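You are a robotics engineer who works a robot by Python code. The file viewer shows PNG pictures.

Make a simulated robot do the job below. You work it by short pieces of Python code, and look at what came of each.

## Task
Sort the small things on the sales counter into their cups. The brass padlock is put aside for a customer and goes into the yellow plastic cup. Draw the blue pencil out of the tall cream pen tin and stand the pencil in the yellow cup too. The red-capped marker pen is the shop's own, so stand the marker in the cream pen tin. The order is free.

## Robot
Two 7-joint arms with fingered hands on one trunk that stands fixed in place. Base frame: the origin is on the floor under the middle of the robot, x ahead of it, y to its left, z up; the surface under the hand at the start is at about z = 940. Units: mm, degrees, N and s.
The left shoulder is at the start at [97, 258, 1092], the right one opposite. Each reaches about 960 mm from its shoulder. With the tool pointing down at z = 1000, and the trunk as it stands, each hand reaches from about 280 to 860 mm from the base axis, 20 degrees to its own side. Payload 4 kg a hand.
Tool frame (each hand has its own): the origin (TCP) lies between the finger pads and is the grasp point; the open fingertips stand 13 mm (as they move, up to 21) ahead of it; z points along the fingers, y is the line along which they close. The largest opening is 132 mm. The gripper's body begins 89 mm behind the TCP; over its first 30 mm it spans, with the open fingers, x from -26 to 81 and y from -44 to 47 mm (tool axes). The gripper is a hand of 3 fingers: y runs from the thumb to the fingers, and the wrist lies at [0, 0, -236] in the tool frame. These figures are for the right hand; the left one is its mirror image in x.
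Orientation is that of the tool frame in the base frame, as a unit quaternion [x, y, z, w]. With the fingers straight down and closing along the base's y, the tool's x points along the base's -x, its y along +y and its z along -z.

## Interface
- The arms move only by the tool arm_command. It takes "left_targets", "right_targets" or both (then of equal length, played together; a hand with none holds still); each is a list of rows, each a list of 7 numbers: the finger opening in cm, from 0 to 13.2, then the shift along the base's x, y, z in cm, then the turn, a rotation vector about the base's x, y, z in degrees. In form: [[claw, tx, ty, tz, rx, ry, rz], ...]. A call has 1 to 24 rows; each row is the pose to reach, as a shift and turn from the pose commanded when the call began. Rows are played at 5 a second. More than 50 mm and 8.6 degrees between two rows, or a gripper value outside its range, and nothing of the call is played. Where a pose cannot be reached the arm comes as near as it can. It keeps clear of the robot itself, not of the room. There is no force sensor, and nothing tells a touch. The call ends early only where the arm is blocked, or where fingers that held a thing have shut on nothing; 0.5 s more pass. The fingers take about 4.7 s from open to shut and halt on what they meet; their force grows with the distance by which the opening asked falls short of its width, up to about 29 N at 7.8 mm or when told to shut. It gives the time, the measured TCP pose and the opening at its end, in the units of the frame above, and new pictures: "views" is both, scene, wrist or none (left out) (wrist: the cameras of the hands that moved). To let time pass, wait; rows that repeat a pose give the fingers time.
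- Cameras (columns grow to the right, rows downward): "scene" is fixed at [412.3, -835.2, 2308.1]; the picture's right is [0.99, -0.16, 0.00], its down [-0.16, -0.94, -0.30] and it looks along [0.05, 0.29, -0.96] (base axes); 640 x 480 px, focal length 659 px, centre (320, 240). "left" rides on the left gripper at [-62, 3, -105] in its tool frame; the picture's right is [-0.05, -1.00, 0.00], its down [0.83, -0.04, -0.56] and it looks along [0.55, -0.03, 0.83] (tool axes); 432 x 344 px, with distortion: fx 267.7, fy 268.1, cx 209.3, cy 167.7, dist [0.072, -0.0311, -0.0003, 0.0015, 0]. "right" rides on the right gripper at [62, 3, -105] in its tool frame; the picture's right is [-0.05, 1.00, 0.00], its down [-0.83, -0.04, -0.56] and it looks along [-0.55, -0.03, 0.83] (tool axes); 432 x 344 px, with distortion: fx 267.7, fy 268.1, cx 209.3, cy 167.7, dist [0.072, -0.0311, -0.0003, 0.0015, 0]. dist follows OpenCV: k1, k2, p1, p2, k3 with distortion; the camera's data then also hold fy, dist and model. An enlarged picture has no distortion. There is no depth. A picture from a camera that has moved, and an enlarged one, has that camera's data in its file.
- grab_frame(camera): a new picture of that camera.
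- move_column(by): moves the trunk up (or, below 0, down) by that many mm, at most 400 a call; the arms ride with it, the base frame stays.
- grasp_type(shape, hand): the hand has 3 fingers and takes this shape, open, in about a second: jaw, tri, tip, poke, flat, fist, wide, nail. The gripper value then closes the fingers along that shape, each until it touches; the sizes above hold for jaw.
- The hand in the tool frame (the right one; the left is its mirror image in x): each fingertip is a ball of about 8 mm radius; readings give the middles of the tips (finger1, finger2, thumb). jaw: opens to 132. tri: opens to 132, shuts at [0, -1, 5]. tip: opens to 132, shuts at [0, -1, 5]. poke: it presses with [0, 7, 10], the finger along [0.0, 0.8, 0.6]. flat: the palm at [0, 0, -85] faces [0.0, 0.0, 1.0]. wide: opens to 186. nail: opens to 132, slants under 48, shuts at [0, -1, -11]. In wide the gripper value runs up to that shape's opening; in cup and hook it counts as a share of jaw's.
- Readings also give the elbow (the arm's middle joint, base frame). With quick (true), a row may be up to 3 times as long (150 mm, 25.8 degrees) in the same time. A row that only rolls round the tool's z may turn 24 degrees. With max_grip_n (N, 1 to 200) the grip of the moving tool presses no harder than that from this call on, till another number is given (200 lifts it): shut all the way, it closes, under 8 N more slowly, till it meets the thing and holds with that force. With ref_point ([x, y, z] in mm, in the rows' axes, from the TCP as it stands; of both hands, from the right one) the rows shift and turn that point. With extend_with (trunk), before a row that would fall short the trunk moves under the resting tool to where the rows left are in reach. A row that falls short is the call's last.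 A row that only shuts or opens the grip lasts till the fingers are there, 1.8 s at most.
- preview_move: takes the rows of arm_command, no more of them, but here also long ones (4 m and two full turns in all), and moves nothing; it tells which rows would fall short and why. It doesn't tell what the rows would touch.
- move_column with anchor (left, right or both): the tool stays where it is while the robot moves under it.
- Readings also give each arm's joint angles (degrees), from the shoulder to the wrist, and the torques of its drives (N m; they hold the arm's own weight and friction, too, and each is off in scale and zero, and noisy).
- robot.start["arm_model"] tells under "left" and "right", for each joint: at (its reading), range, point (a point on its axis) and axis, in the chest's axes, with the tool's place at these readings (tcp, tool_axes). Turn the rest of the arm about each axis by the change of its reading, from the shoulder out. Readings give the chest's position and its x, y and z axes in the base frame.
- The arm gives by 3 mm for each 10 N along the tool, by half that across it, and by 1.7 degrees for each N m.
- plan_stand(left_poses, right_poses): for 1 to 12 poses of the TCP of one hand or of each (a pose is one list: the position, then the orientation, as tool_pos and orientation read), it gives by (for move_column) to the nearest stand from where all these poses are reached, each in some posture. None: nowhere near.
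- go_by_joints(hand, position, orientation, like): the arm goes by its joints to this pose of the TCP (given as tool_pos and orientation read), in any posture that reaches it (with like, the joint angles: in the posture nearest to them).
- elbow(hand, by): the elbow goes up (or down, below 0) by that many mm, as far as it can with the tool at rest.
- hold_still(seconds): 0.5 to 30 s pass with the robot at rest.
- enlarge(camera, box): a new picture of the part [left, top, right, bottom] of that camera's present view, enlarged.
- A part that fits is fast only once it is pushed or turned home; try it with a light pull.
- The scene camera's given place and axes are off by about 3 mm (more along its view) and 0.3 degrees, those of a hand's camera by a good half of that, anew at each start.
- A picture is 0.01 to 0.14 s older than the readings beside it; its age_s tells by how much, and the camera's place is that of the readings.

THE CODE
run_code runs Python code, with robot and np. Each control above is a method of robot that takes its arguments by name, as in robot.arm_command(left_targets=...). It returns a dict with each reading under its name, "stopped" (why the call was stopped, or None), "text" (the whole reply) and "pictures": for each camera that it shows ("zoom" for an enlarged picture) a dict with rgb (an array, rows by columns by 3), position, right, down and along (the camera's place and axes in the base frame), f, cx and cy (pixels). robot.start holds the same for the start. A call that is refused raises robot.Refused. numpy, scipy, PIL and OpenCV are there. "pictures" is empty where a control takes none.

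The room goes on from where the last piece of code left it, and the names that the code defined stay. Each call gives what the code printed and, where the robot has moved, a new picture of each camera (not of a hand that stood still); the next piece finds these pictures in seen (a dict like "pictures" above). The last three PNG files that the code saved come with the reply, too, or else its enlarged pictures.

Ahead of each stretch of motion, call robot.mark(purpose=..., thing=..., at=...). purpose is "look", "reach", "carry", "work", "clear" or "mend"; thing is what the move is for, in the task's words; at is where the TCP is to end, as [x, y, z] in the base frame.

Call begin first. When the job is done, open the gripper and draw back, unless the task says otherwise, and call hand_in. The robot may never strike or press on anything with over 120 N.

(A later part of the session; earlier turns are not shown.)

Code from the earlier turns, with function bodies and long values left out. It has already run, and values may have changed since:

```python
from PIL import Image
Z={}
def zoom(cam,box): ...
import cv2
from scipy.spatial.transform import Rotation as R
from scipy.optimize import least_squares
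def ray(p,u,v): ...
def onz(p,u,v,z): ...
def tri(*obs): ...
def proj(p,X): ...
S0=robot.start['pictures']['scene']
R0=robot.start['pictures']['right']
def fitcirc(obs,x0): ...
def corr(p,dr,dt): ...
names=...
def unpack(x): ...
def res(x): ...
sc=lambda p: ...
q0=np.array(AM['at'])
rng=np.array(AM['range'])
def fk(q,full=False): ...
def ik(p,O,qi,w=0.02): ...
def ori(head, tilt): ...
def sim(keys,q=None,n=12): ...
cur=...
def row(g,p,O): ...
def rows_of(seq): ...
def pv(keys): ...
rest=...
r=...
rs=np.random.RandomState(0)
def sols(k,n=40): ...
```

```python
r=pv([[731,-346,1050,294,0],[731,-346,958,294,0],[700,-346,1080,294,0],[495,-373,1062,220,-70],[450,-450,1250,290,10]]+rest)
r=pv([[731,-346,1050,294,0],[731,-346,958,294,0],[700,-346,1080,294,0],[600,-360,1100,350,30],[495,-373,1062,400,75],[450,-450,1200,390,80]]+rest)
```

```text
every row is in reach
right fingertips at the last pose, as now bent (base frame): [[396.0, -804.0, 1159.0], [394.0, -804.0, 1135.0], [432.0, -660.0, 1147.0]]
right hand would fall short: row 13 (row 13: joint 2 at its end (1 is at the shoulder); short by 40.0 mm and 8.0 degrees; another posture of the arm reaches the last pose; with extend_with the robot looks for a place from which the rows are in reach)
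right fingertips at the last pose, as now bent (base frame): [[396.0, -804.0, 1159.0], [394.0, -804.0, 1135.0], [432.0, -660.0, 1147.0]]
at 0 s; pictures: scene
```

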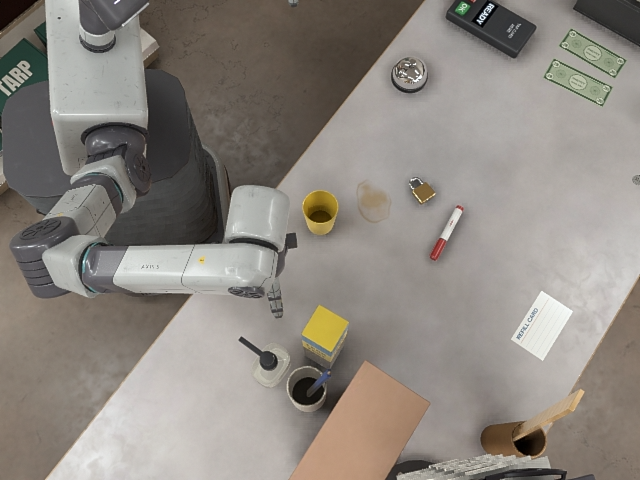

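```python
from scipy.interpolate import PchipInterpolator
cur['k']=np.array([*cur['p'],180,0.]);
def plan(keys,g=None,step=42,astep=7.8,ease=True,gfrac=1.0):
    K=np.array([cur['k']]+[np.array(k,float) for k in keys])
    def dist(a,b): return max(np.linalg.norm(a[:3]-b[:3])/step,np.degrees(R.from_matrix(ori(*a[3:])@ori(*b[3:]).T).magnitude())/astep,1e-6)
    s=np.r_[0,np.cumsum([dist(a,b) for a,b in zip(K[:-1],K[1:])])]
    f=PchipInterpolator(s,K);u=np.linspace(0,s[-1],300);D=f(u)
    c=np.r_[0,np.cumsum([dist(a,b) for a,b in zip(D[:-1],D[1:])])]
    n=max(1,int(np.ceil(c[-1]+(1 if ease else 0))))
    w=np.ones(n)
    if ease and n>2: w[0]=w[-1]=0.5
    t=np.cumsum(w)/w.sum()
    ks=f(np.interp(t*c[-1],c,u));g1=cur['g'] if g is None else g
    gs=[cur['g']+(g1-cur['g'])*min(1,(i+1)/(n*gfrac)) for i in range(n)]
    return list(zip(gs,ks))
def show(r):
    print('stopped',r['stopped'],'t',r['clock'],'pos',r['right_tool_pos'],'cmd',cur['p'],'open',r['right_opening'])
    print(' rot err',np.degrees(R.from_matrix(R.from_quat(r['right_orientation']).as_matrix()@cur['O'].T).as_rotvec()),'q',r['right_joint angles'],'elbow',r['right_elbow'])
    print(' tips',r['right_fingertips'],'tq',r['right_joint torques'],'chest',r['chest position'])
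def go(keys,g=None,dry=False,kw={},**a):
    P=plan(keys,g,**a);print(len(P),'rows')
    if dry:
        idx=np.unique(np.linspace(0,len(P)-1,min(24,len(P))).round().astype(int))
        print(robot.preview_move(right_targets=rows_of([(P[i][0],P[i][1][:3],ori(*P[i][1][3:])) for i in idx]))['text']);return P
    for i in range(0,len(P),24):
        c=P[i:i+24]
        r=robot.arm_command(right_targets=rows_of([(g_,k[:3],ori(*k[3:])) for g_,k in c]),**kw)
        g_,k=c[-1];cur.update(g=g_,k=k,p=k[:3].copy(),O=ori(*k[3:]))
        if r['stopped'] or np.linalg.norm(np.array(r['right_tool_pos'])-cur['p'])>8: print(r['text']);break
    show(r);return r
robot.mark(purpose='reach',thing='brass padlock',at=[731,-346,960])
r=go([[520,-460,1235,225,0],[731,-346,1020,294.3,0]],g=6.0)
```

```text
16 rows
stopped None t 4.5 pos [726.1, -346.5, 1021.9] cmd [ 731. -346. 1020.] open 59.2
 rot err [ 0.  -0.2  0.1] q [-42.2, 145.6, 49.7, 50.5, -57.2, 91.8, -17.0] elbow [357.6, -429.9, 1231.8]
 tips [[12.2, 37.2, 5.4], [-11.9, 37.1, 4.8], [0.0, -38.5, 4.0]] tq [25.64, 3.83, 9.71, -2.78, 0.79, 0.17, 0.02] chest [64.9, -2.5, 1101.1]
at 4 s; pictures: scene, right
```

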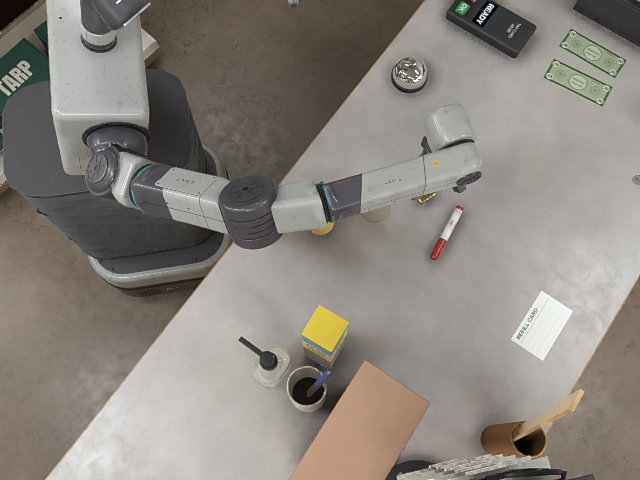

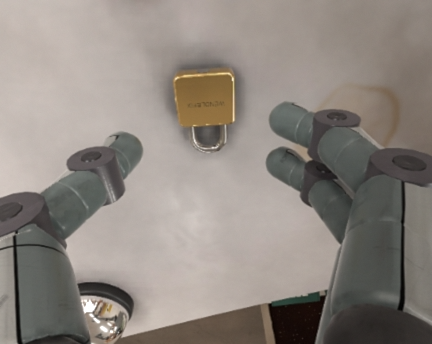

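```python
W1=seen['right'];S1=seen['scene']
Z['m']=zoom('right',[150,55,270,165])
print(Z['m']['f'],Z['m']['cx'],Z['m']['cy'])
Z['n']=zoom('right',[0,0,432,344])
print([onz(W1,*q,952.5) for q in [(174,75),(234,73),(235,123),(179,126)]])
```

```text
846.1 213.8 351.4
[array([ 754.1, -349.4,  952.5]), array([ 719.2, -364.4,  952.5]), array([ 704.4, -333.8,  952.5]), array([ 740.5, -317.1,  952.5])]
at 4 s; pictures: 028_zoom.png, 029_zoom.png
```

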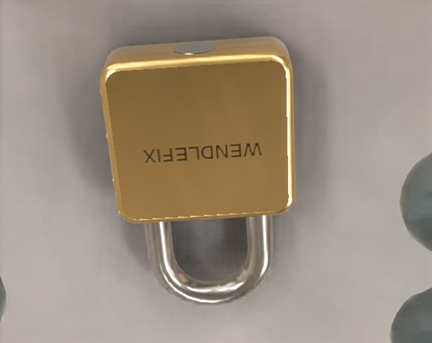

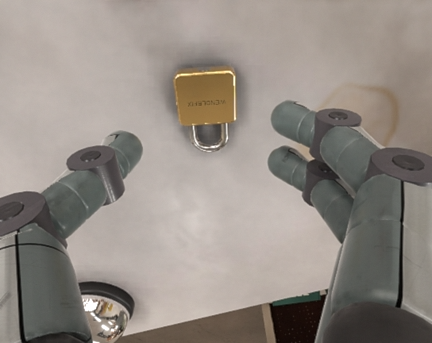

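```python
cs=[(100,66),(293,54),(294,212),(120,224)]
for z in (950,952.5,955):
    L=np.array([onz(Z['m'],*q,z) for q in cs]);d=(L[0]-L[1]+L[3]-L[2])/2;e=(L[3]-L[0]+L[2]-L[1])/2
    print(z,L.mean(0),np.linalg.norm(d),np.linalg.norm(e),np.degrees(np.arctan2(d[1],d[0])),np.degrees(np.arctan2(e[1],e[0])))
print('text',tri((Z['m'],203,153),(Z['f'],241,268)),tri((Z['m'],203,153),(sc(Z['h']),306,254)))
print('shackle',tri((Z['m'],213,293),(Z['f'],272,253)),tri((Z['m'],213,293),(sc(Z['h']),203,131)))
print('stain',onz(W1,399,115,938.5),onz(W1,345,85,938.5),[onz(sc(Z['a']),*q,938.5) for q in [(305,248),(355,185),(348,230),(247,160),(275,240),(255,205)]])
im=W1['rgb'].copy()
for q in [(305,248),(355,185),(348,230),(247,160),(275,240),(255,205)]:
    u=proj(W1,onz(sc(Z['a']),*q,938.5))[0];cv2.circle(im,tuple(int(round(a)) for a in u),2,(255,0,0),-1)
for q in [(205,183),(212,202),(240,207),(225,154),(275,198)]:
    u=proj(W1,onz(Z['f'],*q,938.5))[0];cv2.circle(im,tuple(int(round(a)) for a in u),2,(0,0,255),-1)
O=R.from_quat(r['right_orientation']).as_matrix()
for t in r['right_fingertips']:
    u=proj(W1,np.array(r['right_tool_pos'])+O@t)[0];cv2.circle(im,tuple(int(round(a)) for a in u),2,(0,255,0),-1)
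Image.fromarray(cv2.resize(im,None,fx=2,fy=2)).save('o.png')
```

```text
950 [ 729.1 -339.9  950. ] 39.75705847706829 35.309851159171885 25.324857265820476 114.57403161490484
952.5 [ 729.4 -340.7  952.5] 39.196784259522246 34.81224897259958 25.32485726582045 114.57403161490484
955 [ 729.7 -341.6  955. ] 38.63651004197617 34.314646786027254 25.324857265820537 114.57403161490474
text (array([ 728.6, -341.2,  952.5]), array([2.2, 2.2])) (array([ 729. , -343. ,  956.9]), array([2.5, 2.5]))
shackle (array([ 713. , -307.7,  947.7]), array([2.6, 2.6])) (array([ 713.4, -308.8,  952.3]), array([1.5, 1.5]))
stain [ 592.5 -376.6  938.5] [ 642.1 -381.2  938.5] [array([ 613.4, -393.3,  938.5]), array([ 656.2, -353.7,  938.5]), array([ 645.1, -385.3,  938.5]), array([ 585.8, -323.4,  938.5]), array([ 594.2, -384.3,  938.5]), array([ 585.3, -356.9,  938.5])]
at 4 s; pictures: o.png
```

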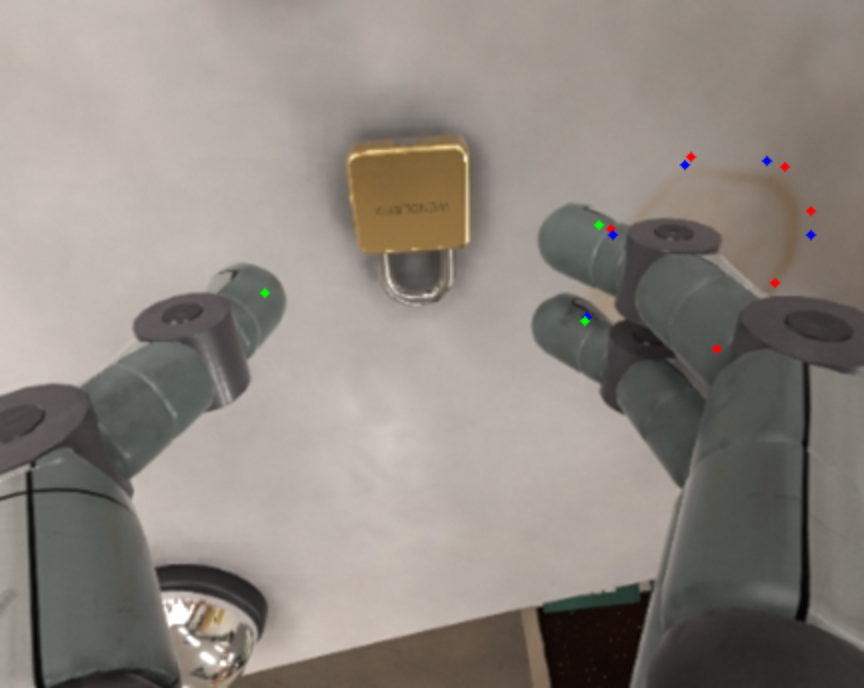

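```python
g=robot.grab_frame(camera='right');print(g['text']);W=g['pictures']['right'];print(W['position'],W1['position'],Z['m']['position'])
Z['o']=zoom('right',[90,70,340,220])
im=cv2.resize(Z['o']['rgb'],None,fx=2,fy=2)
for t in r['right_fingertips']:
    X=np.array(r['right_tool_pos'])+O@t;u=proj(Z['o'],X)[0]*2+.5
    cv2.circle(im,tuple(int(round(a)) for a in u),int(2*8*Z['o']['f']/((X-W['position'])@W['along'])),(0,255,0),1)
Image.fromarray(im).save('o.png')
im=cv2.resize(R0['rgb'],None,fx=2,fy=2);O0=R.from_quat(robot.start['right_orientation']).as_matrix()
for t in robot.start['right_fingertips']:
    X=np.array(robot.start['right_tool_pos'])+O0@t;u=proj(R0,X)[0]*2+.5
    cv2.circle(im,tuple(int(round(a)) for a in u),int(2*8*R0['f']/((X-R0['position'])@R0['along'])),(0,255,0),1)
Image.fromarray(im).save('o2.png')
```

```text
taken
[ 749.4 -401.1 1127.4] [ 749.4 -401.1 1127.4] [ 749.4 -401.1 1127.4]
at 4 s; pictures: o.png, o2.png
```

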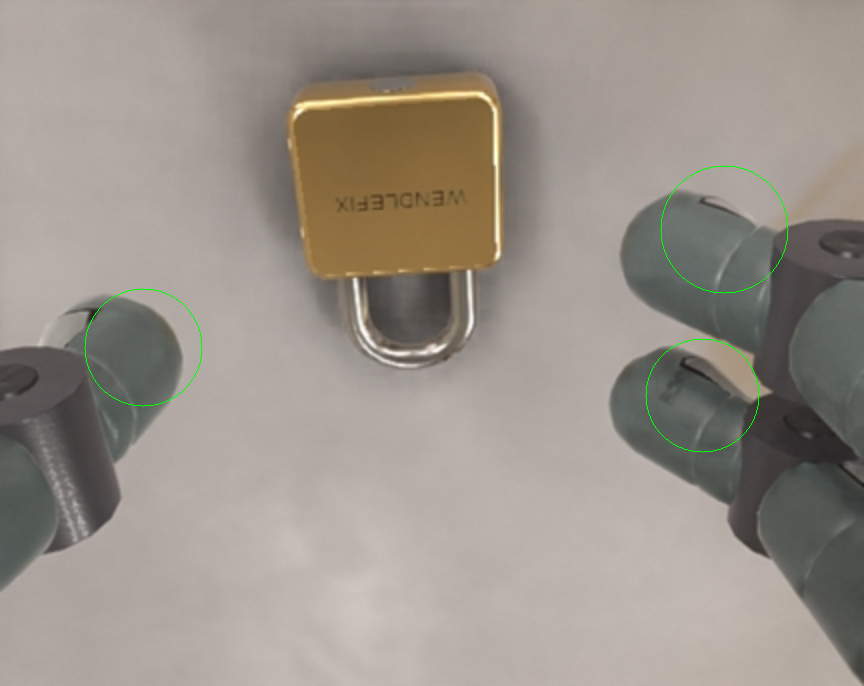

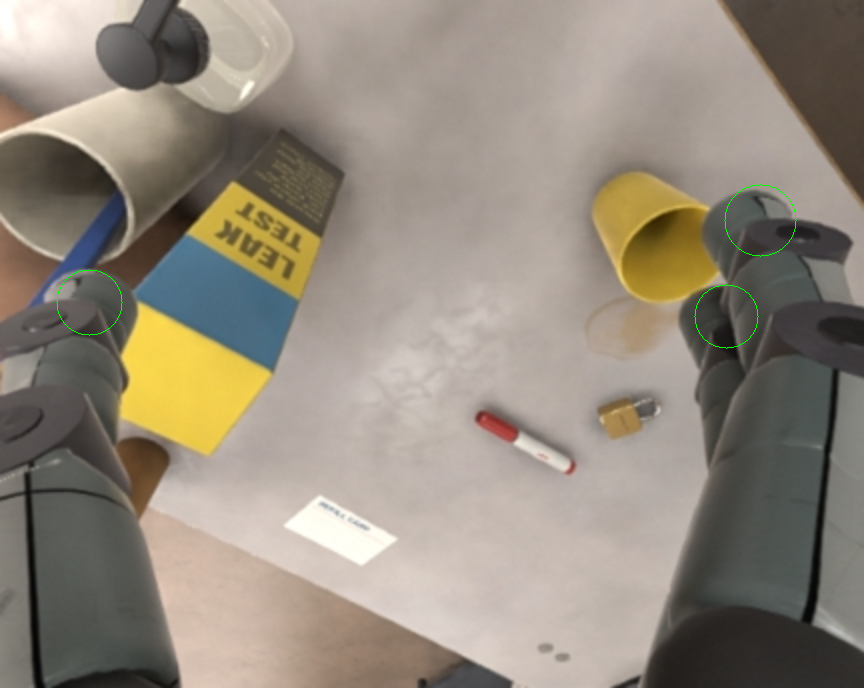

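```python
def wcorr(p,dr,dt):
    # errors given in the camera's own axes
    B=np.stack([p['right'],p['down'],p['along']],1);return corr(p,B@np.array(dr),B@np.array(dt))
names.update(l1=[754,-349],l2=[719,-364],l3=[704,-334],l4=[740,-317],lz=[953],sh=[713,-308,946],tx=[729,-342])
def res2(x):
    o=unpack(x);B=np.stack([R0['right'],R0['down'],R0['along']],1)
    y=x.copy();y[6:9]=B@o['wr'];y[9:12]=B@o['wt'];r=res(y)
    def P(p,u,v,X,sig=0.8):
        a,d=ray(p,u,v); r.extend(np.cross(np.array(X)-a,d)/sig)
    s=lambda k:corr(Z[k],o['sr'],o['st']); w=lambda k:wcorr(Z[k],o['wr'],o['wt']);lz=o['lz'][0]
    for n,a,b in zip(['l1','l2','l3','l4'],cs,[(423,275),(290,365),(200,243),(335,158)]):
        P(w('m'),*a,[*o[n],lz],1);P(s('h'),*b,[*o[n],lz],1)
    P(w('m'),203,153,[*o['tx'],lz]);P(w('f'),241,268,[*o['tx'],lz],1.2);P(s('h'),306,254,[*o['tx'],lz])
    P(w('m'),213,293,o['sh']);P(w('f'),272,253,o['sh'],1.5);P(s('h'),203,131,o['sh'],1.2)
    r.append((lz-o['zt'][0]-14)/1.5);r.append((o['sh'][2]-(lz+o['zt'][0])/2)/1)
    return r
sol=least_squares(res2,np.concatenate([np.array(v,float) for v in names.values()]))
F=unpack(sol.x);np.set_printoptions(precision=2)
for k,v in F.items(): print(k,v)
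print(np.abs(sol.fun).max(),sol.cost)
wc=lambda p:wcorr(p,F['wr'],F['wt'])
print(np.mean([onz(wc(Z['m']),*q,F['lz'][0]) for q in cs],0))
```

```text
sr [ 0.2  -0.12  0.08]
st [ 1.59  1.55 -0.88]
wr [-0.08  0.08 -0.02]
wt [ 0.98 -1.62 -1.62]
zt [938.57]
tin [ 409.29 -729.54 1108.91   35.25]
cup [ 492.68 -370.78 1035.65   36.85   29.29]
A [ 451.56 -606.96]
B [ 496.08 -644.14]
C [ 458.24 -689.35]
D [ 414.38 -651.83]
zb [1206.96]
m1 [ 717.4  -495.38]
m2 [ 802.88 -385.51]
m3 [ 745.4  -455.81]
lk [ 730.05 -341.57  946.45]
pt [ 451.52 -721.98 1208.71]
pump [ 345.93 -669.08 1114.44]
l1 [ 753.62 -350.61]
l2 [ 718.51 -367.22]
l3 [ 704.1  -335.22]
l4 [ 739.38 -318.84]
lz [952.61]
sh [ 712.06 -305.89  945.89]
tx [ 727.8  -341.15]
3.4375065998236805 21.996905405999065
[ 728.93 -342.91  952.61]
at 4 s; pictures: none, as the robot has not moved
```

```python
np.set_printoptions(precision=1)
def rebase(r):
    cur['p']=np.array(r['right_tool_pos'],float);cur['k']=np.r_[cur['p'],cur['k'][3:]]
rebase(r)
robot.mark(purpose='reach',thing='brass padlock',at=[729,-343,954])
r=go([[728.6,-342.8,985,294.9,0],[728.6,-342.8,953.7,294.9,0]],g=5.0,step=22)
def grip(g,n=1,**kw):
    r=robot.arm_command(right_targets=[[g,0,0,0,0,0,0]]*n,**kw);cur['g']=g;show(r);return r
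if np.linalg.norm(np.array(r['right_tool_pos'])-cur['p'])<2.5 and not r['stopped']:
    r=grip(0,max_grip_n=14)
```

```text
5 rows
stopped None t 5.9 pos [730.0, -343.2, 955.2] cmd [ 728.6 -342.8  953.7] open 47.7
 rot err [ 0.2 -0.1 -0.2] q [-46.2, 144.3, 47.8, 54.6, -57.3, 84.5, -16.0] elbow [361.3, -434.8, 1214.5]
 tips [[11.8, 33.1, 5.6], [-12.2, 31.8, 5.0], [-0.2, -33.9, 3.0]] tq [22.7, 4.36, 8.95, -2.51, 0.78, 0.2, -0.05] chest [64.5, -2.2, 1101.2]
stopped None t 7.2 pos [729.5, -343.4, 954.8] cmd [ 728.6 -342.8  953.7] open 35.8
 rot err [ 0.1 -0.1 -0.2] q [-46.2, 144.3, 47.8, 54.6, -57.2, 84.6, -16.0] elbow [363.8, -436.5, 1212.0]
 tips [[12.0, 26.8, 5.3], [-12.2, 27.3, 5.3], [0.4, -24.6, 4.6]] tq [23.25, 4.51, 9.33, -2.79, 0.68, -0.13, -0.04] chest [64.5, -2.3, 1101.1]
at 7 s; pictures: scene, right
```

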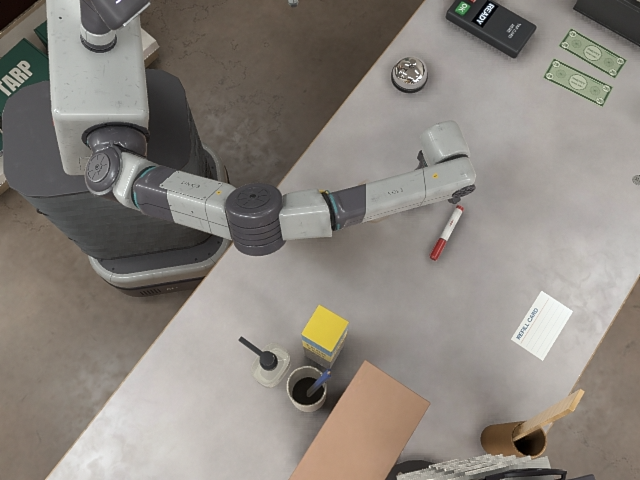

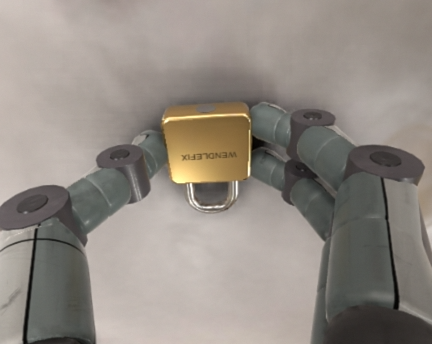

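```python
Z['p']=zoom('right',[125,85,305,225])
def totool(X,r): return R.from_quat(r['right_orientation']).as_matrix().T@(np.array(X)-np.array(r['right_tool_pos']))
for n in ['l1','l2','l3','l4']: print(proj(wc(Z['p']),[*F[n],F['lz'][0]]))
```

```text
[[101.5  94.3]]
[[323.1  82.1]]
[[312.4 242.4]]
[[122.9 250.1]]
at 7 s; pictures: 035_zoom.png
```

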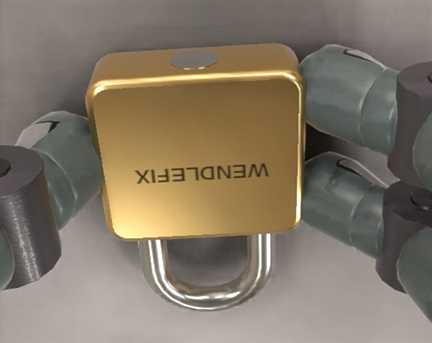

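```python
robot.mark(purpose='carry',thing='brass padlock',at=[487,-376,1062])
r=go([[727,-343,1000,294,0],[650,-352,1085,265,-25],[487,-375.5,1095,218,-68]])
```

```text
16 rows
clock: 9.4
left_tool_pos: [491.8, -5.9, 1323.4]
left_orientation: [-0.001, 1.0, 0.001, -0.001]
left_opening: 132.0
left_shape: jaw
left_fingertips: [[-11.9, 74.2, 5.5], [12.1, 73.7, 4.5], [-0.4, -74.7, 3.6]]
left_joint angles: [165.3, 4.1, -118.1, 49.3, -31.5, 115.1, -46.6]
left_joint torques: [12.56, 2.65, 3.05, -5.93, 0.95, -0.08, -0.21]
left_elbow: [280.8, 257.0, 1380.8]
right_tool_pos: [635.5, -351.1, 1085.8]
right_orientation: [-0.614, 0.744, 0.168, 0.203]
right_opening: 11.5
right_shape: jaw
right_fingertips: [[12.0, 15.2, 5.1], [-11.6, 15.7, 4.7], [-0.1, -13.1, 3.9]]
right_joint angles: [-32.7, 119.2, 54.3, 73.5, -43.6, 87.1, 19.8]
right_joint torques: [19.17, 9.84, 12.97, -1.65, 1.16, 0.07, -0.05]
right_elbow: [246.3, -540.1, 1203.3]
right joints allow a turn about the tool's z of: [160.0, -190.0]
trunk travel left (down, up): [-138.0, 323.0]
chest position: [64.8, -2.6, 1101.4]
chest axes: [[0.9633, 0.0005, -0.2684], [-0.0001, 1.0, 0.0015], [0.2684, -0.0014, 0.9633]]
stopped in row 9 (right hand): the held thing left the tool; the commanded pose is now the measured one
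stopped stopped in row 9 (right hand): the held thing left the tool; the commanded pose is now the measured one t 9.4 pos [635.5, -351.1, 1085.8] cmd [ 487.  -375.5 1095. ] open 11.5
 rot err [-32.6  20.   39.6] q [-32.7, 119.2, 54.3, 73.5, -43.6, 87.1, 19.8] elbow [246.3, -540.1, 1203.3]
 tips [[12.0, 15.2, 5.1], [-11.6, 15.7, 4.7], [-0.1, -13.1, 3.9]] tq [19.17, 9.84, 12.97, -1.65, 1.16, 0.07, -0.05] chest [64.8, -2.6, 1101.4]
at 9 s; pictures: scene, right
```

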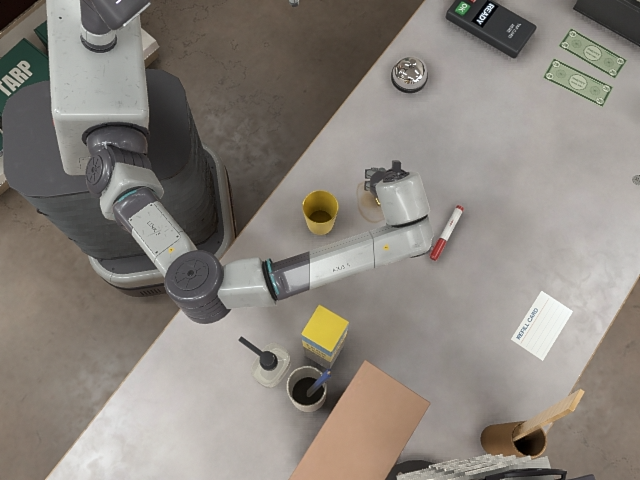

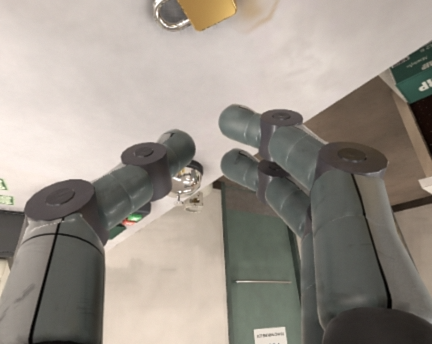

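```python
W2=robot.grab_frame(camera='right')['pictures']['right']
Z['q']=zoom('right',[130,0,290,110])
Z['r']=zoom('scene',[335,150,475,270])
Z['s']=zoom('right',[90,80,350,240])
print([onz(wc(W2),*q,950) for q in [(197,30),(237,13),(160,18),(178,2)]])
```

```text
[array([ 649.4, -312.2,  950. ]), array([ 616.2, -318. ,  950. ]), array([ 674.1, -328.9,  950. ]), array([ 656.6, -337. ,  950. ])]
at 10 s; pictures: 039_zoom.png, 040_zoom.png, 041_zoom.png
```

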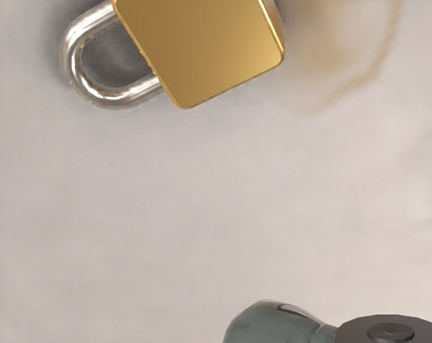

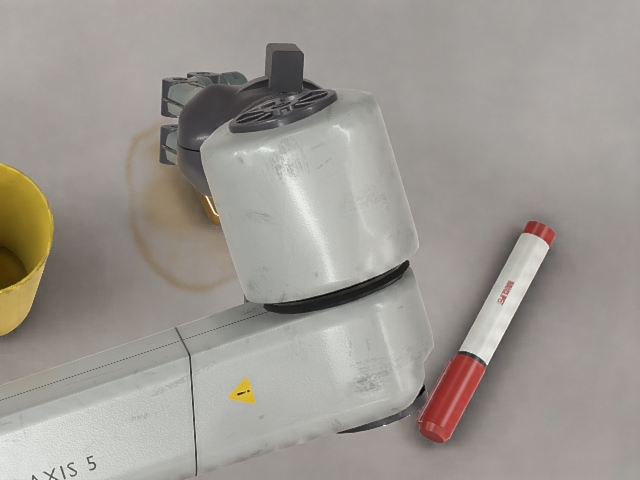

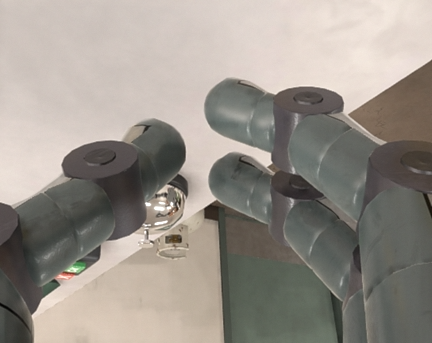

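```python
for c_ in (lambda p:p, wc):
    a,b,c,d=[onz(c_(Z['q']),*q,952.6) for q in [(181,112),(288,62),(112,2),(258,0)]]
    e=(a-b)/np.linalg.norm(a-b);f=(c-a)/np.linalg.norm(c-a)
    print(a,b,c,d,np.linalg.norm(a-b),np.degrees(np.arctan2(e[1],e[0])),np.degrees(np.arctan2(f[1],f[0])),'centre',(a+b)/2+f*19.4)
    print('shackle',onz(c_(Z['q']),68,78,945.6))
print(onz(sc(Z['r']),213,221,952.6))
def intool(p,u,v,x,r):
    o,d=ray(p,u,v);o=totool(o,r);d=R.from_quat(r['right_orientation']).as_matrix().T@d
    return o+d*(x-o[0])/d[0]
for c_ in (lambda p:p, wc):
    print([intool(c_(Z['s']),u,v,x,r) for u,v,x in [(237,109,12),(238,181,-12),(154,150,0)]])
print(Z['s']['f'])
Z['t']=zoom('right',[140,90,300,200])
print(Z['t']['f'])
```

```text
[ 651.4 -309.5  952.6] [ 617.9 -317.2  952.6] [ 659.9 -345.3  952.6] [ 623.  -336.3  952.6] 34.43914395879151 13.005335865613246 -76.74758477395353 centre [ 639.1 -332.2  952.6]
shackle [ 682.1 -323.7  945.6]
[ 649.6 -311.4  952.6] [ 616.2 -319.2  952.6] [ 658.1 -347.1  952.6] [ 621.3 -338.2  952.6] 34.348466976890045 13.102803465702854 -76.693499102691 centre [ 637.4 -334.2  952.6]
shackle [ 680.2 -325.6  945.6]
[ 623.2 -357.1  952.6]
[array([12. , 11.2,  2. ]), array([-12. ,  11.5,   4.8]), array([  0. , -11.7,   4. ])]
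[array([12. , 12.7,  6. ]), array([-12. ,  13. ,   7.3]), array([  0. , -11. ,   7.1])]
451.7
728.1
at 10 s; pictures: 042_zoom.png
```

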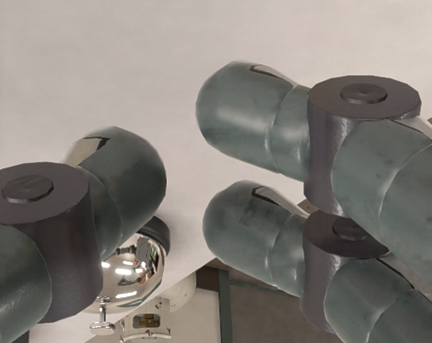

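```python
def rebase_full(r,k0):
    O=R.from_quat(r['right_orientation']).as_matrix()
    s=least_squares(lambda a:R.from_matrix(ori(*a)@O.T).as_rotvec(),k0)
    cur.update(p=np.array(r['right_tool_pos'],float),O=O,k=np.r_[r['right_tool_pos'],s.x]);print(cur['k'])
rebase_full(r,[260,-30]);cur['g']=1.5
robot.mark(purpose='mend',thing='brass padlock',at=[638,-333,951])
r=go([[638.3,-333.2,985,193.1,0]],g=5.4,gfrac=0.7)
Z['u']=zoom('right',[125,60,305,200])
```

```text
[ 635.5 -351.1 1085.8  259.1  -30.6]
11 rows
stopped None t 12.4 pos [637.5, -333.1, 985.9] cmd [ 638.3 -333.2  985. ] open 52.8
 rot err [-0.1  0.1 -0. ] q [-28.3, 135.3, 38.2, 79.8, -56.7, 82.3, 95.2] elbow [292.2, -482.6, 1260.4]
 tips [[12.0, 34.9, 5.0], [-12.5, 35.0, 5.4], [0.4, -35.6, 4.1]] tq [20.59, 6.78, 11.93, -3.11, 0.77, 0.06, -0.06] chest [64.5, -2.6, 1101.1]
at 12 s; pictures: scene, right, 044_zoom.png
```

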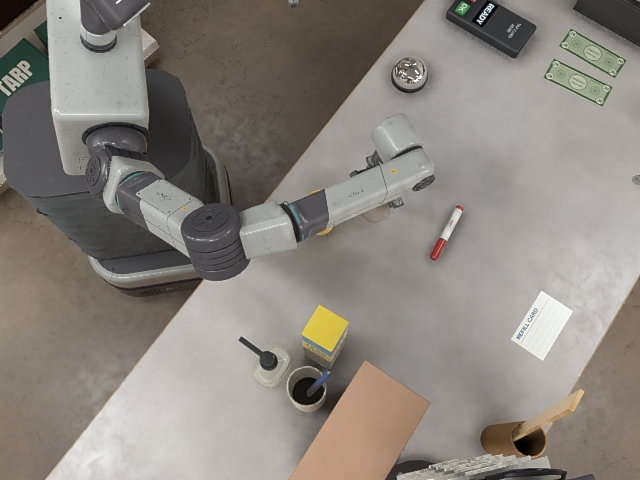

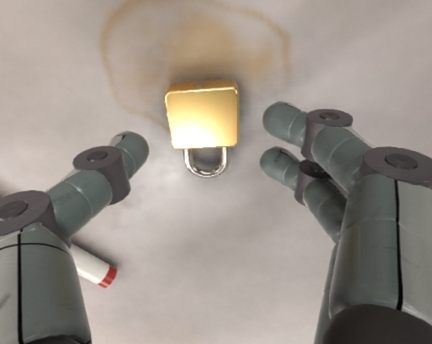

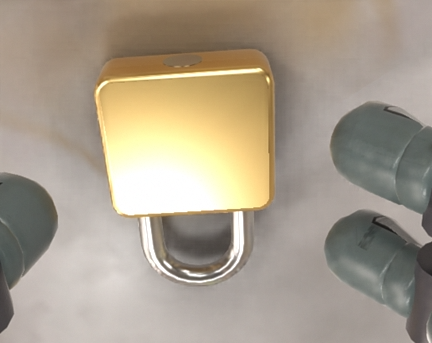

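```python
W3=seen['right']
wh=lambda p:wcorr(p,F['wr']*.5,F['wt']*.5)
cs2=[(93,80),(275,66),(274,209),(113,217)]
for c_ in (lambda p:p, wc):
  for z in (950,952.6):
    L=np.array([onz(c_(Z['u']),*q,z) for q in cs2]);d=(L[0]-L[1]+L[3]-L[2])/2;e=(L[3]-L[0]+L[2]-L[1])/2
    print(z,L.mean(0),np.linalg.norm(d),np.linalg.norm(e),np.degrees(np.arctan2(d[1],d[0])),np.degrees(np.arctan2(e[1],e[0])))
  print(tri((c_(Z['u']),274,209),(c_(Z['q']),181,112)),tri((c_(Z['u']),275,66),(c_(Z['q']),288,62)))
  print('tail',onz(c_(W3),109,277,947))
```

```text
950 [ 639.4 -334.2  950. ] 39.96821555084604 35.01074037399964 -76.15286603728387 12.993008097494606
952.6 [ 638.2 -334.3  952.6] 39.2291162590096 34.363315587567136 -76.15286603728394 12.99300809749466
(array([ 650.5, -311.3,  954.1]), array([0.8, 0.8])) (array([ 617. , -319.1,  954.5]), array([0.9, 0.9]))
tail [ 798.7 -390.8  947. ]
950 [ 637.4 -333.4  950. ] 40.117046453028316 35.164262006595095 -76.11062662140726 13.0546264926525
952.6 [ 636.2 -333.5  952.6] 39.37756506759121 34.51607577441686 -76.11062662140718 13.054626492652515
(array([ 650. , -309.8,  950.2]), array([0.2, 0.2])) (array([ 615.8, -317.7,  950. ]), array([0.6, 0.6]))
tail [ 797.5 -390.1  947. ]
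at 12 s; pictures: none, as the robot has not moved
```

```python
r=go([[637.8,-333.9,949.3,193.4,0]],step=14)
```

```text
4 rows
stopped None t 13.5 pos [636.6, -332.5, 954.2] cmd [ 637.8 -333.9  949.3] open 53.0
 rot err [ 0.2 -0.1  0.2] q [-31.2, 134.2, 38.5, 81.2, -58.4, 79.1, 95.3] elbow [297.2, -486.8, 1245.6]
 tips [[11.9, 34.1, 4.9], [-11.3, 34.3, 4.5], [0.4, -35.6, 4.1]] tq [16.5, 7.12, 9.01, -1.86, 0.6, 0.0, -0.01] chest [63.4, -0.9, 1100.9]
at 13 s; pictures: scene, right
```

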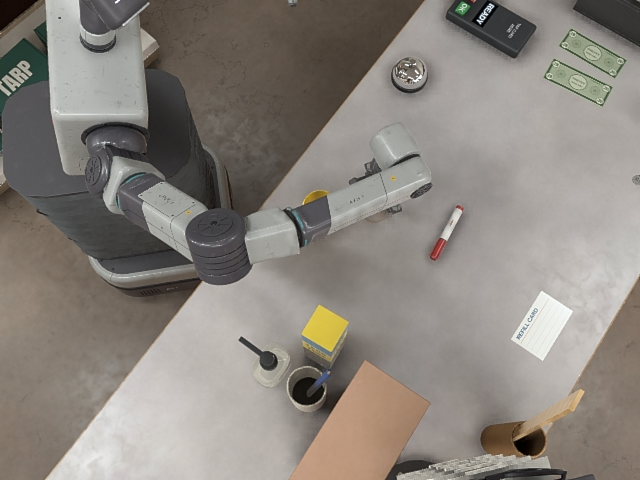

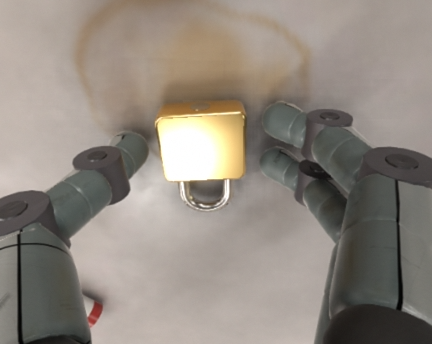

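```python
r=go([[637.8,-333.9,966,193.4,0]],step=14,ease=False)
r=robot.grasp_type(shape='nail',hand='right');cur['g']=13.2;show(r)
r=robot.arm_command(right_targets=[[9,0,0,0,0,0,0],[5.0,0,0,0,0,0,0]]);cur['g']=5.0;show(r)
Z['v']=zoom('right',[80,60,360,250])
```

```text
2 rows
stopped None t 14.4 pos [637.7, -332.7, 965.2] cmd [ 637.8 -333.9  966. ] open 53.9
 rot err [-0.   0.1  0.2] q [-30.0, 134.6, 38.5, 80.8, -57.9, 80.5, 95.2] elbow [297.4, -487.6, 1250.8]
 tips [[12.1, 35.8, 5.1], [-11.7, 35.3, 4.7], [0.4, -35.6, 4.1]] tq [20.94, 7.48, 12.11, -2.96, 0.86, 0.18, -0.02] chest [64.5, -1.3, 1101.3]
stopped None t 15.3 pos [637.5, -332.7, 965.4] cmd [ 637.8 -333.9  966. ] open 131.5
 rot err [-0.   0.1  0. ] q [-30.0, 134.6, 38.5, 80.8, -57.9, 80.5, 95.2] elbow [294.3, -486.5, 1254.3]
 tips [[11.0, 73.7, 5.7], [-11.7, 73.1, 6.3], [-0.1, -75.0, 4.6]] tq [21.31, 6.67, 11.97, -2.82, 0.83, 0.12, -0.02] chest [64.4, -1.3, 1101.3]
stopped None t 18.2 pos [637.5, -332.7, 965.3] cmd [ 637.8 -333.9  966. ] open 50.1
 rot err [-0.   0.1  0. ] q [-30.0, 134.6, 38.5, 80.8, -57.9, 80.5, 95.2] elbow [294.3, -486.5, 1254.3]
 tips [[12.2, 33.0, -9.3], [-12.3, 32.8, -9.3], [0.4, -34.1, -9.9]] tq [21.21, 6.97, 11.98, -2.82, 0.83, 0.12, -0.01] chest [64.4, -1.3, 1101.3]
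at 18 s; pictures: scene, right, 051_zoom.png
```

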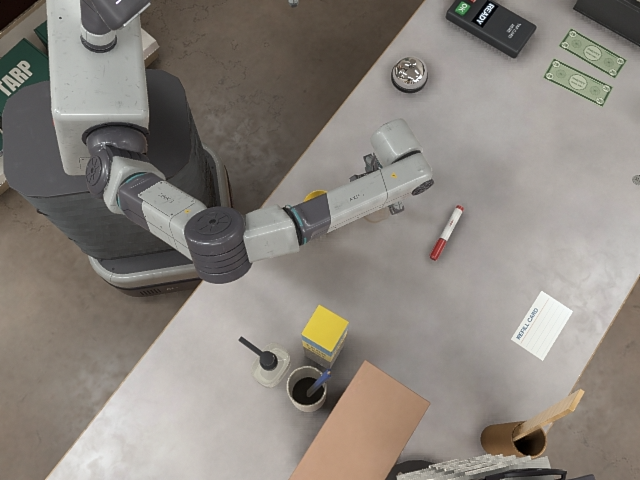

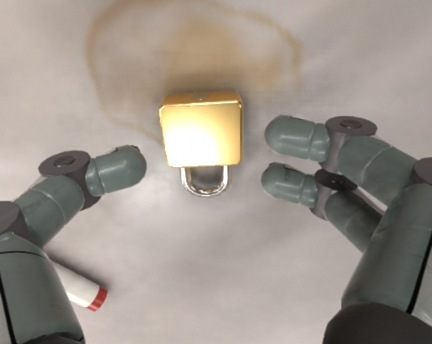

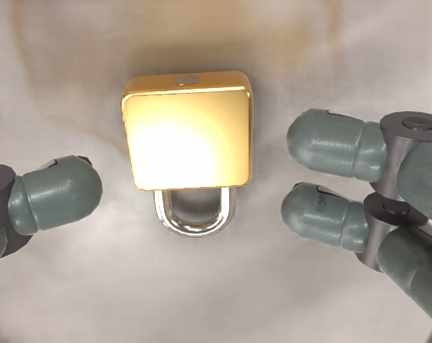

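```python
robot.mark(purpose='mend',thing='brass padlock',at=[638,-334,941])
r=go([[638.2,-335.0,940.0,193.4,0]],step=12)
Z['v']=zoom('right',[110,90,330,240])
```

```text
4 rows
stopped None t 19.5 pos [636.2, -334.4, 941.8] cmd [ 638.2 -335.   940. ] open 50.0
 rot err [-0.   0.1  0.2] q [-31.4, 134.1, 37.4, 82.0, -58.6, 77.8, 95.5] elbow [298.3, -488.9, 1244.7]
 tips [[12.2, 33.0, -9.3], [-12.3, 32.8, -9.3], [0.1, -34.1, -10.7]] tq [21.79, 6.36, 11.99, -2.68, 0.81, 0.1, -0.02] chest [64.4, -1.3, 1101.3]
at 19 s; pictures: scene, right, 054_zoom.png
```

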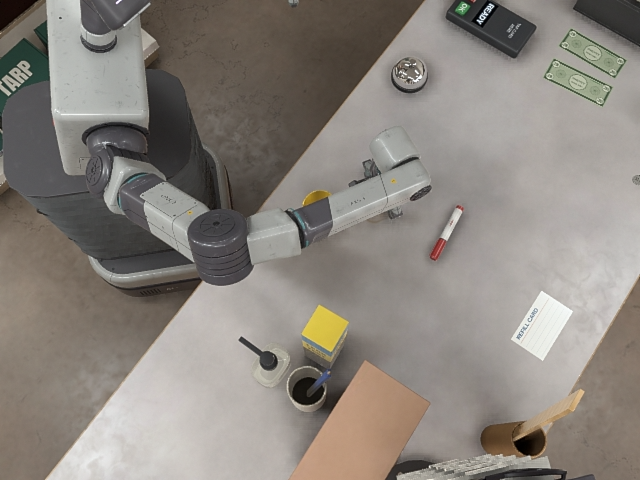

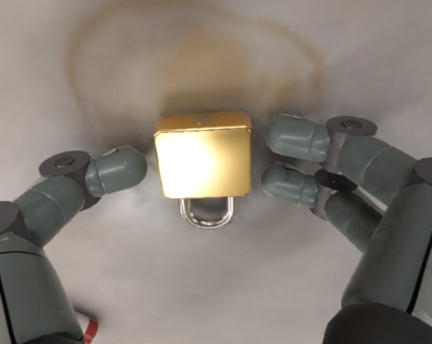

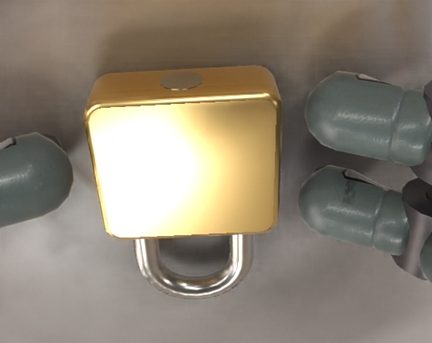

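```python
cs3=[(82,107),(283,96),(279,232),(106,239)]
for c_ in (lambda p:p, wh,wc):
    T=[tri((c_(Z['v']),*a),(c_(Z['u']),*b)) for a,b in zip(cs3,cs2)];print([t[0] for t in T])
    for z in (951,953,955):
        L=np.array([totool(onz(c_(Z['v']),*q,z),r) for q in cs3]);d=(L[0]-L[1]+L[3]-L[2])/2
        print(z,L.mean(0),'w',np.linalg.norm(d),'x ends',L[:2,0].mean(),L[2:,0].mean(),'keyhole',intool(c_(Z['v']),181,81,L[:2,0].mean(),r),'low edge',intool(c_(Z['v']),181,69,L[:2,0].mean(),r))
    print('balls',[intool(c_(Z['v']),u,v,x,r) for u,v,x in [(346,113,12.2),(336,203,-12.3),(29,177,0.1)]])
print(Z['v']['f'])
Z['w']=zoom('right',[225,100,335,210])
Z['x']=zoom('right',[90,105,190,215])
```

```text
[array([ 624.3, -356.6,  958.5]), array([ 615.8, -320.5,  956.9]), array([ 650.5, -311.5,  952.7]), array([ 658.7, -349.7,  953.9])]
951 [-3.6 -1.1 -9.2] w 39.81829807080643 x ends 13.405448668230123 -20.694048028125987 keyhole [13.4 -1.5  0.8] low edge [13.4 -1.7  7.4]
953 [ -2.3  -1.  -11.2] w 38.98001811142098 x ends 14.361428594727938 -19.02018396065236 keyhole [14.4 -1.4 -1.4] low edge [14.4 -1.6  5.1]
955 [ -1.   -0.9 -13.2] w 38.14173815203561 x ends 15.317408521225694 -17.346319893178617 keyhole [15.3 -1.3 -3.6] low edge [15.3 -1.5  2.7]
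balls [array([ 12.2,  29.6, -14.9]), array([-12.3,  31. , -10.2]), array([  0.1, -33.4, -13.4])]
[array([ 623.2, -356.3,  958.6]), array([ 614.7, -320.1,  956.9]), array([ 649.5, -311.1,  952.8]), array([ 657.7, -349.3,  954.1])]
951 [-2.8 -0.5 -9.2] w 39.92928267035938 x ends 14.310912518575858 -19.900100847586124 keyhole [14.3 -0.9  0.8] low edge [14.3 -1.1  7.4]
953 [ -1.5  -0.4 -11.2] w 39.09066042423232 x ends 15.268639752975497 -18.22385039031102 keyhole [15.3 -0.8 -1.4] low edge [15.3 -1.   5.1]
955 [ -0.2  -0.3 -13.2] w 38.2520381781053 x ends 16.22636698737513 -16.54759993303592 keyhole [16.2 -0.7 -3.6] low edge [16.2 -0.8  2.7]
balls [array([ 12.2,  30.8, -13.2]), array([-12.3,  32.1,  -9.1]), array([  0.1, -33.4, -12.1])]
[array([ 622.2, -355.9,  958.7]), array([ 613.7, -319.6,  956.9]), array([ 648.4, -310.6,  952.9]), array([ 656.6, -348.9,  954.2])]
951 [-1.9  0.1 -9.2] w 40.04040903446231 x ends 15.215953355639003 -19.106806567247844 keyhole [15.2 -0.3  0.8] low edge [15.2 -0.5  7.4]
953 [ -0.6   0.2 -11.2] w 39.20144315140373 x ends 16.175428490520886 -17.428167335842183 keyhole [16.2 -0.2 -1.4] low edge [16.2 -0.4  5.1]
955 [  0.7   0.3 -13.2] w 38.36247726834512 x ends 17.13490362540277 -15.749528104436457 keyhole [17.1 -0.1 -3.6] low edge [17.1 -0.2  2.7]
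balls [array([ 12.2,  32. , -11.5]), array([-12.3,  33.1,  -8. ]), array([  0.1, -33.4, -10.7])]
531.7
at 19 s; pictures: 056_zoom.png, 057_zoom.png
```

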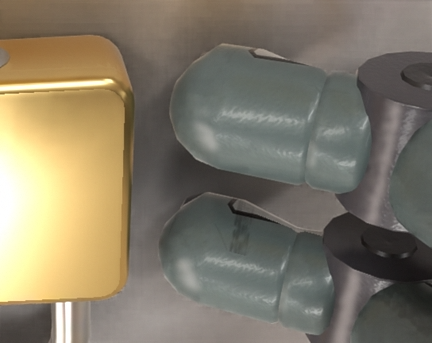

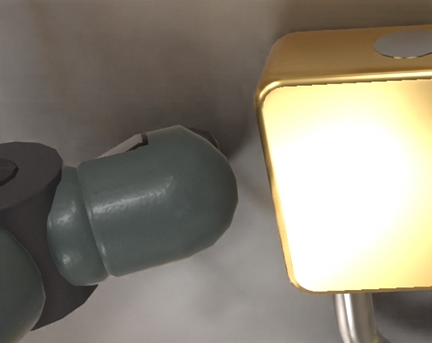

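```python
r=go([[639.0,-334.8,936.8,193.4,0]],step=12,ease=False)
Z['v']=zoom('right',[110,90,330,240])
```

```text
1 rows
stopped None t 19.9 pos [637.4, -333.7, 940.3] cmd [ 639.  -334.8  936.8] open 50.0
 rot err [-0.   0.1  0. ] q [-31.7, 134.2, 37.3, 82.0, -58.6, 77.4, 95.5] elbow [297.9, -487.8, 1246.8]
 tips [[12.2, 33.0, -9.3], [-12.3, 32.8, -9.3], [0.1, -34.1, -10.7]] tq [20.88, 7.11, 11.53, -2.57, 0.76, 0.07, -0.02] chest [64.4, -1.3, 1101.3]
at 20 s; pictures: scene, 059_zoom.png
```

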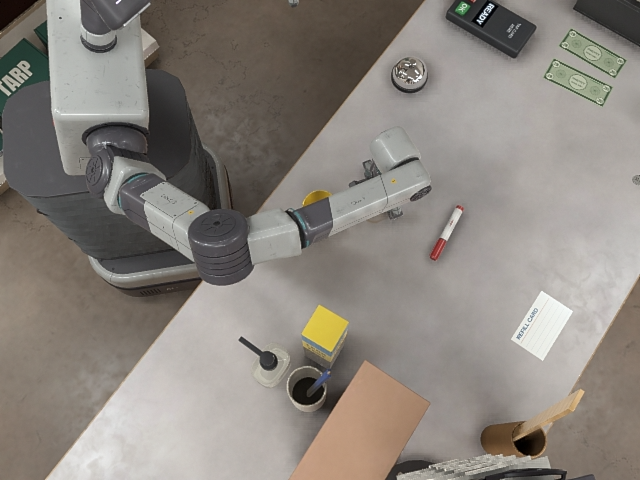

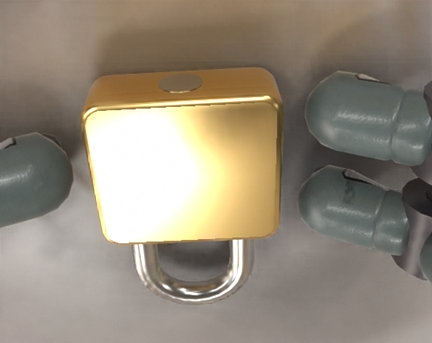

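```python
r=robot.arm_command(right_targets=[[5.0,0,0,-0.12,0,0,0],[0,0,0,-0.12,0,0,0]],max_grip_n=8);cur['g']=0;cur['p'][2]-=1.2;cur['k'][2]=cur['p'][2];show(r)
Z['v1']=zoom('right',[110,90,330,240])
r=go([[639.0,-334.8,952,193.4,0]],step=8,ease=False)
Z['v2']=zoom('right',[110,90,330,240])
```

```text
stopped None t 21.5 pos [637.0, -334.2, 936.9] cmd [ 639.  -334.8  935.6] open 36.0
 rot err [0.1 0.1 0.2] q [-31.7, 134.1, 37.3, 82.1, -58.7, 77.2, 95.6] elbow [296.3, -487.1, 1245.1]
 tips [[11.8, 26.5, -10.4], [-11.4, 25.7, -10.6], [-0.2, -27.1, -11.4]] tq [21.54, 6.19, 12.04, -2.78, 0.73, 0.1, 0.0] chest [64.4, -1.3, 1101.3]
3 rows
stopped None t 22.5 pos [637.0, -334.2, 954.2] cmd [ 639.  -334.8  952. ] open 35.7
 rot err [-0.   0.1  0.2] q [-30.3, 134.4, 37.4, 81.5, -58.0, 78.9, 95.1] elbow [291.8, -487.6, 1249.6]
 tips [[11.8, 26.5, -10.4], [-11.4, 25.7, -10.6], [-0.2, -27.1, -11.4]] tq [21.73, 6.53, 12.24, -3.23, 0.95, 0.19, -0.06] chest [64.4, -1.3, 1101.3]
at 23 s; pictures: scene, right, 062_zoom.png, 064_zoom.png
```

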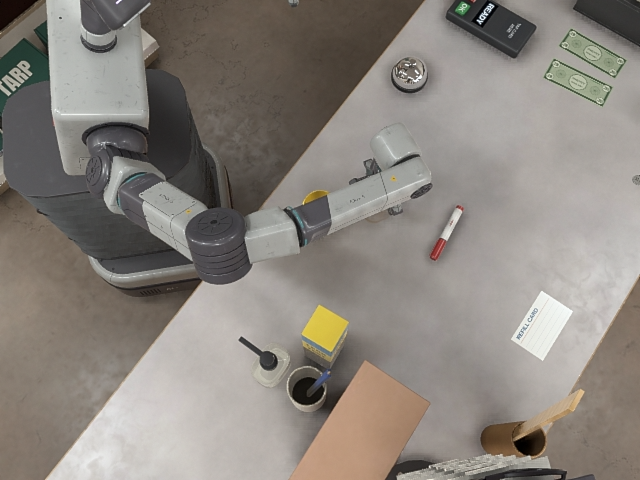

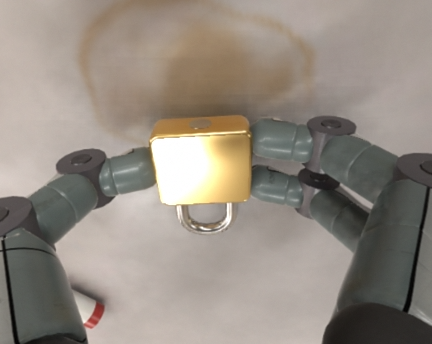

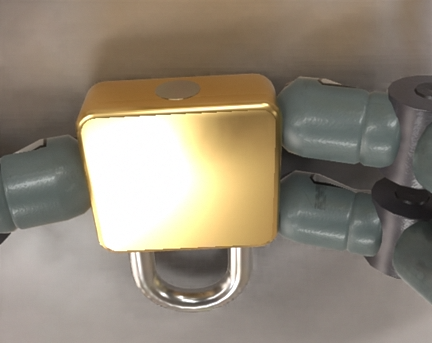

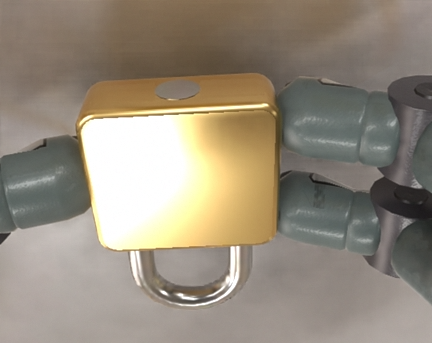

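```python
import time
time.sleep(1.2)
Z['v3']=zoom('right',[110,90,330,240])
a=np.concatenate([Z[k]['rgb'][60:320,60:300] for k in('v1','v2','v3')],1)
d=np.abs(Z['v3']['rgb'].astype(int)-Z['v2']['rgb'])[60:320,60:300]*3
Image.fromarray(np.concatenate([a,d.clip(0,255).astype('uint8')],1)).save('o.png')
```

```text
at 23 s; pictures: o.png
```

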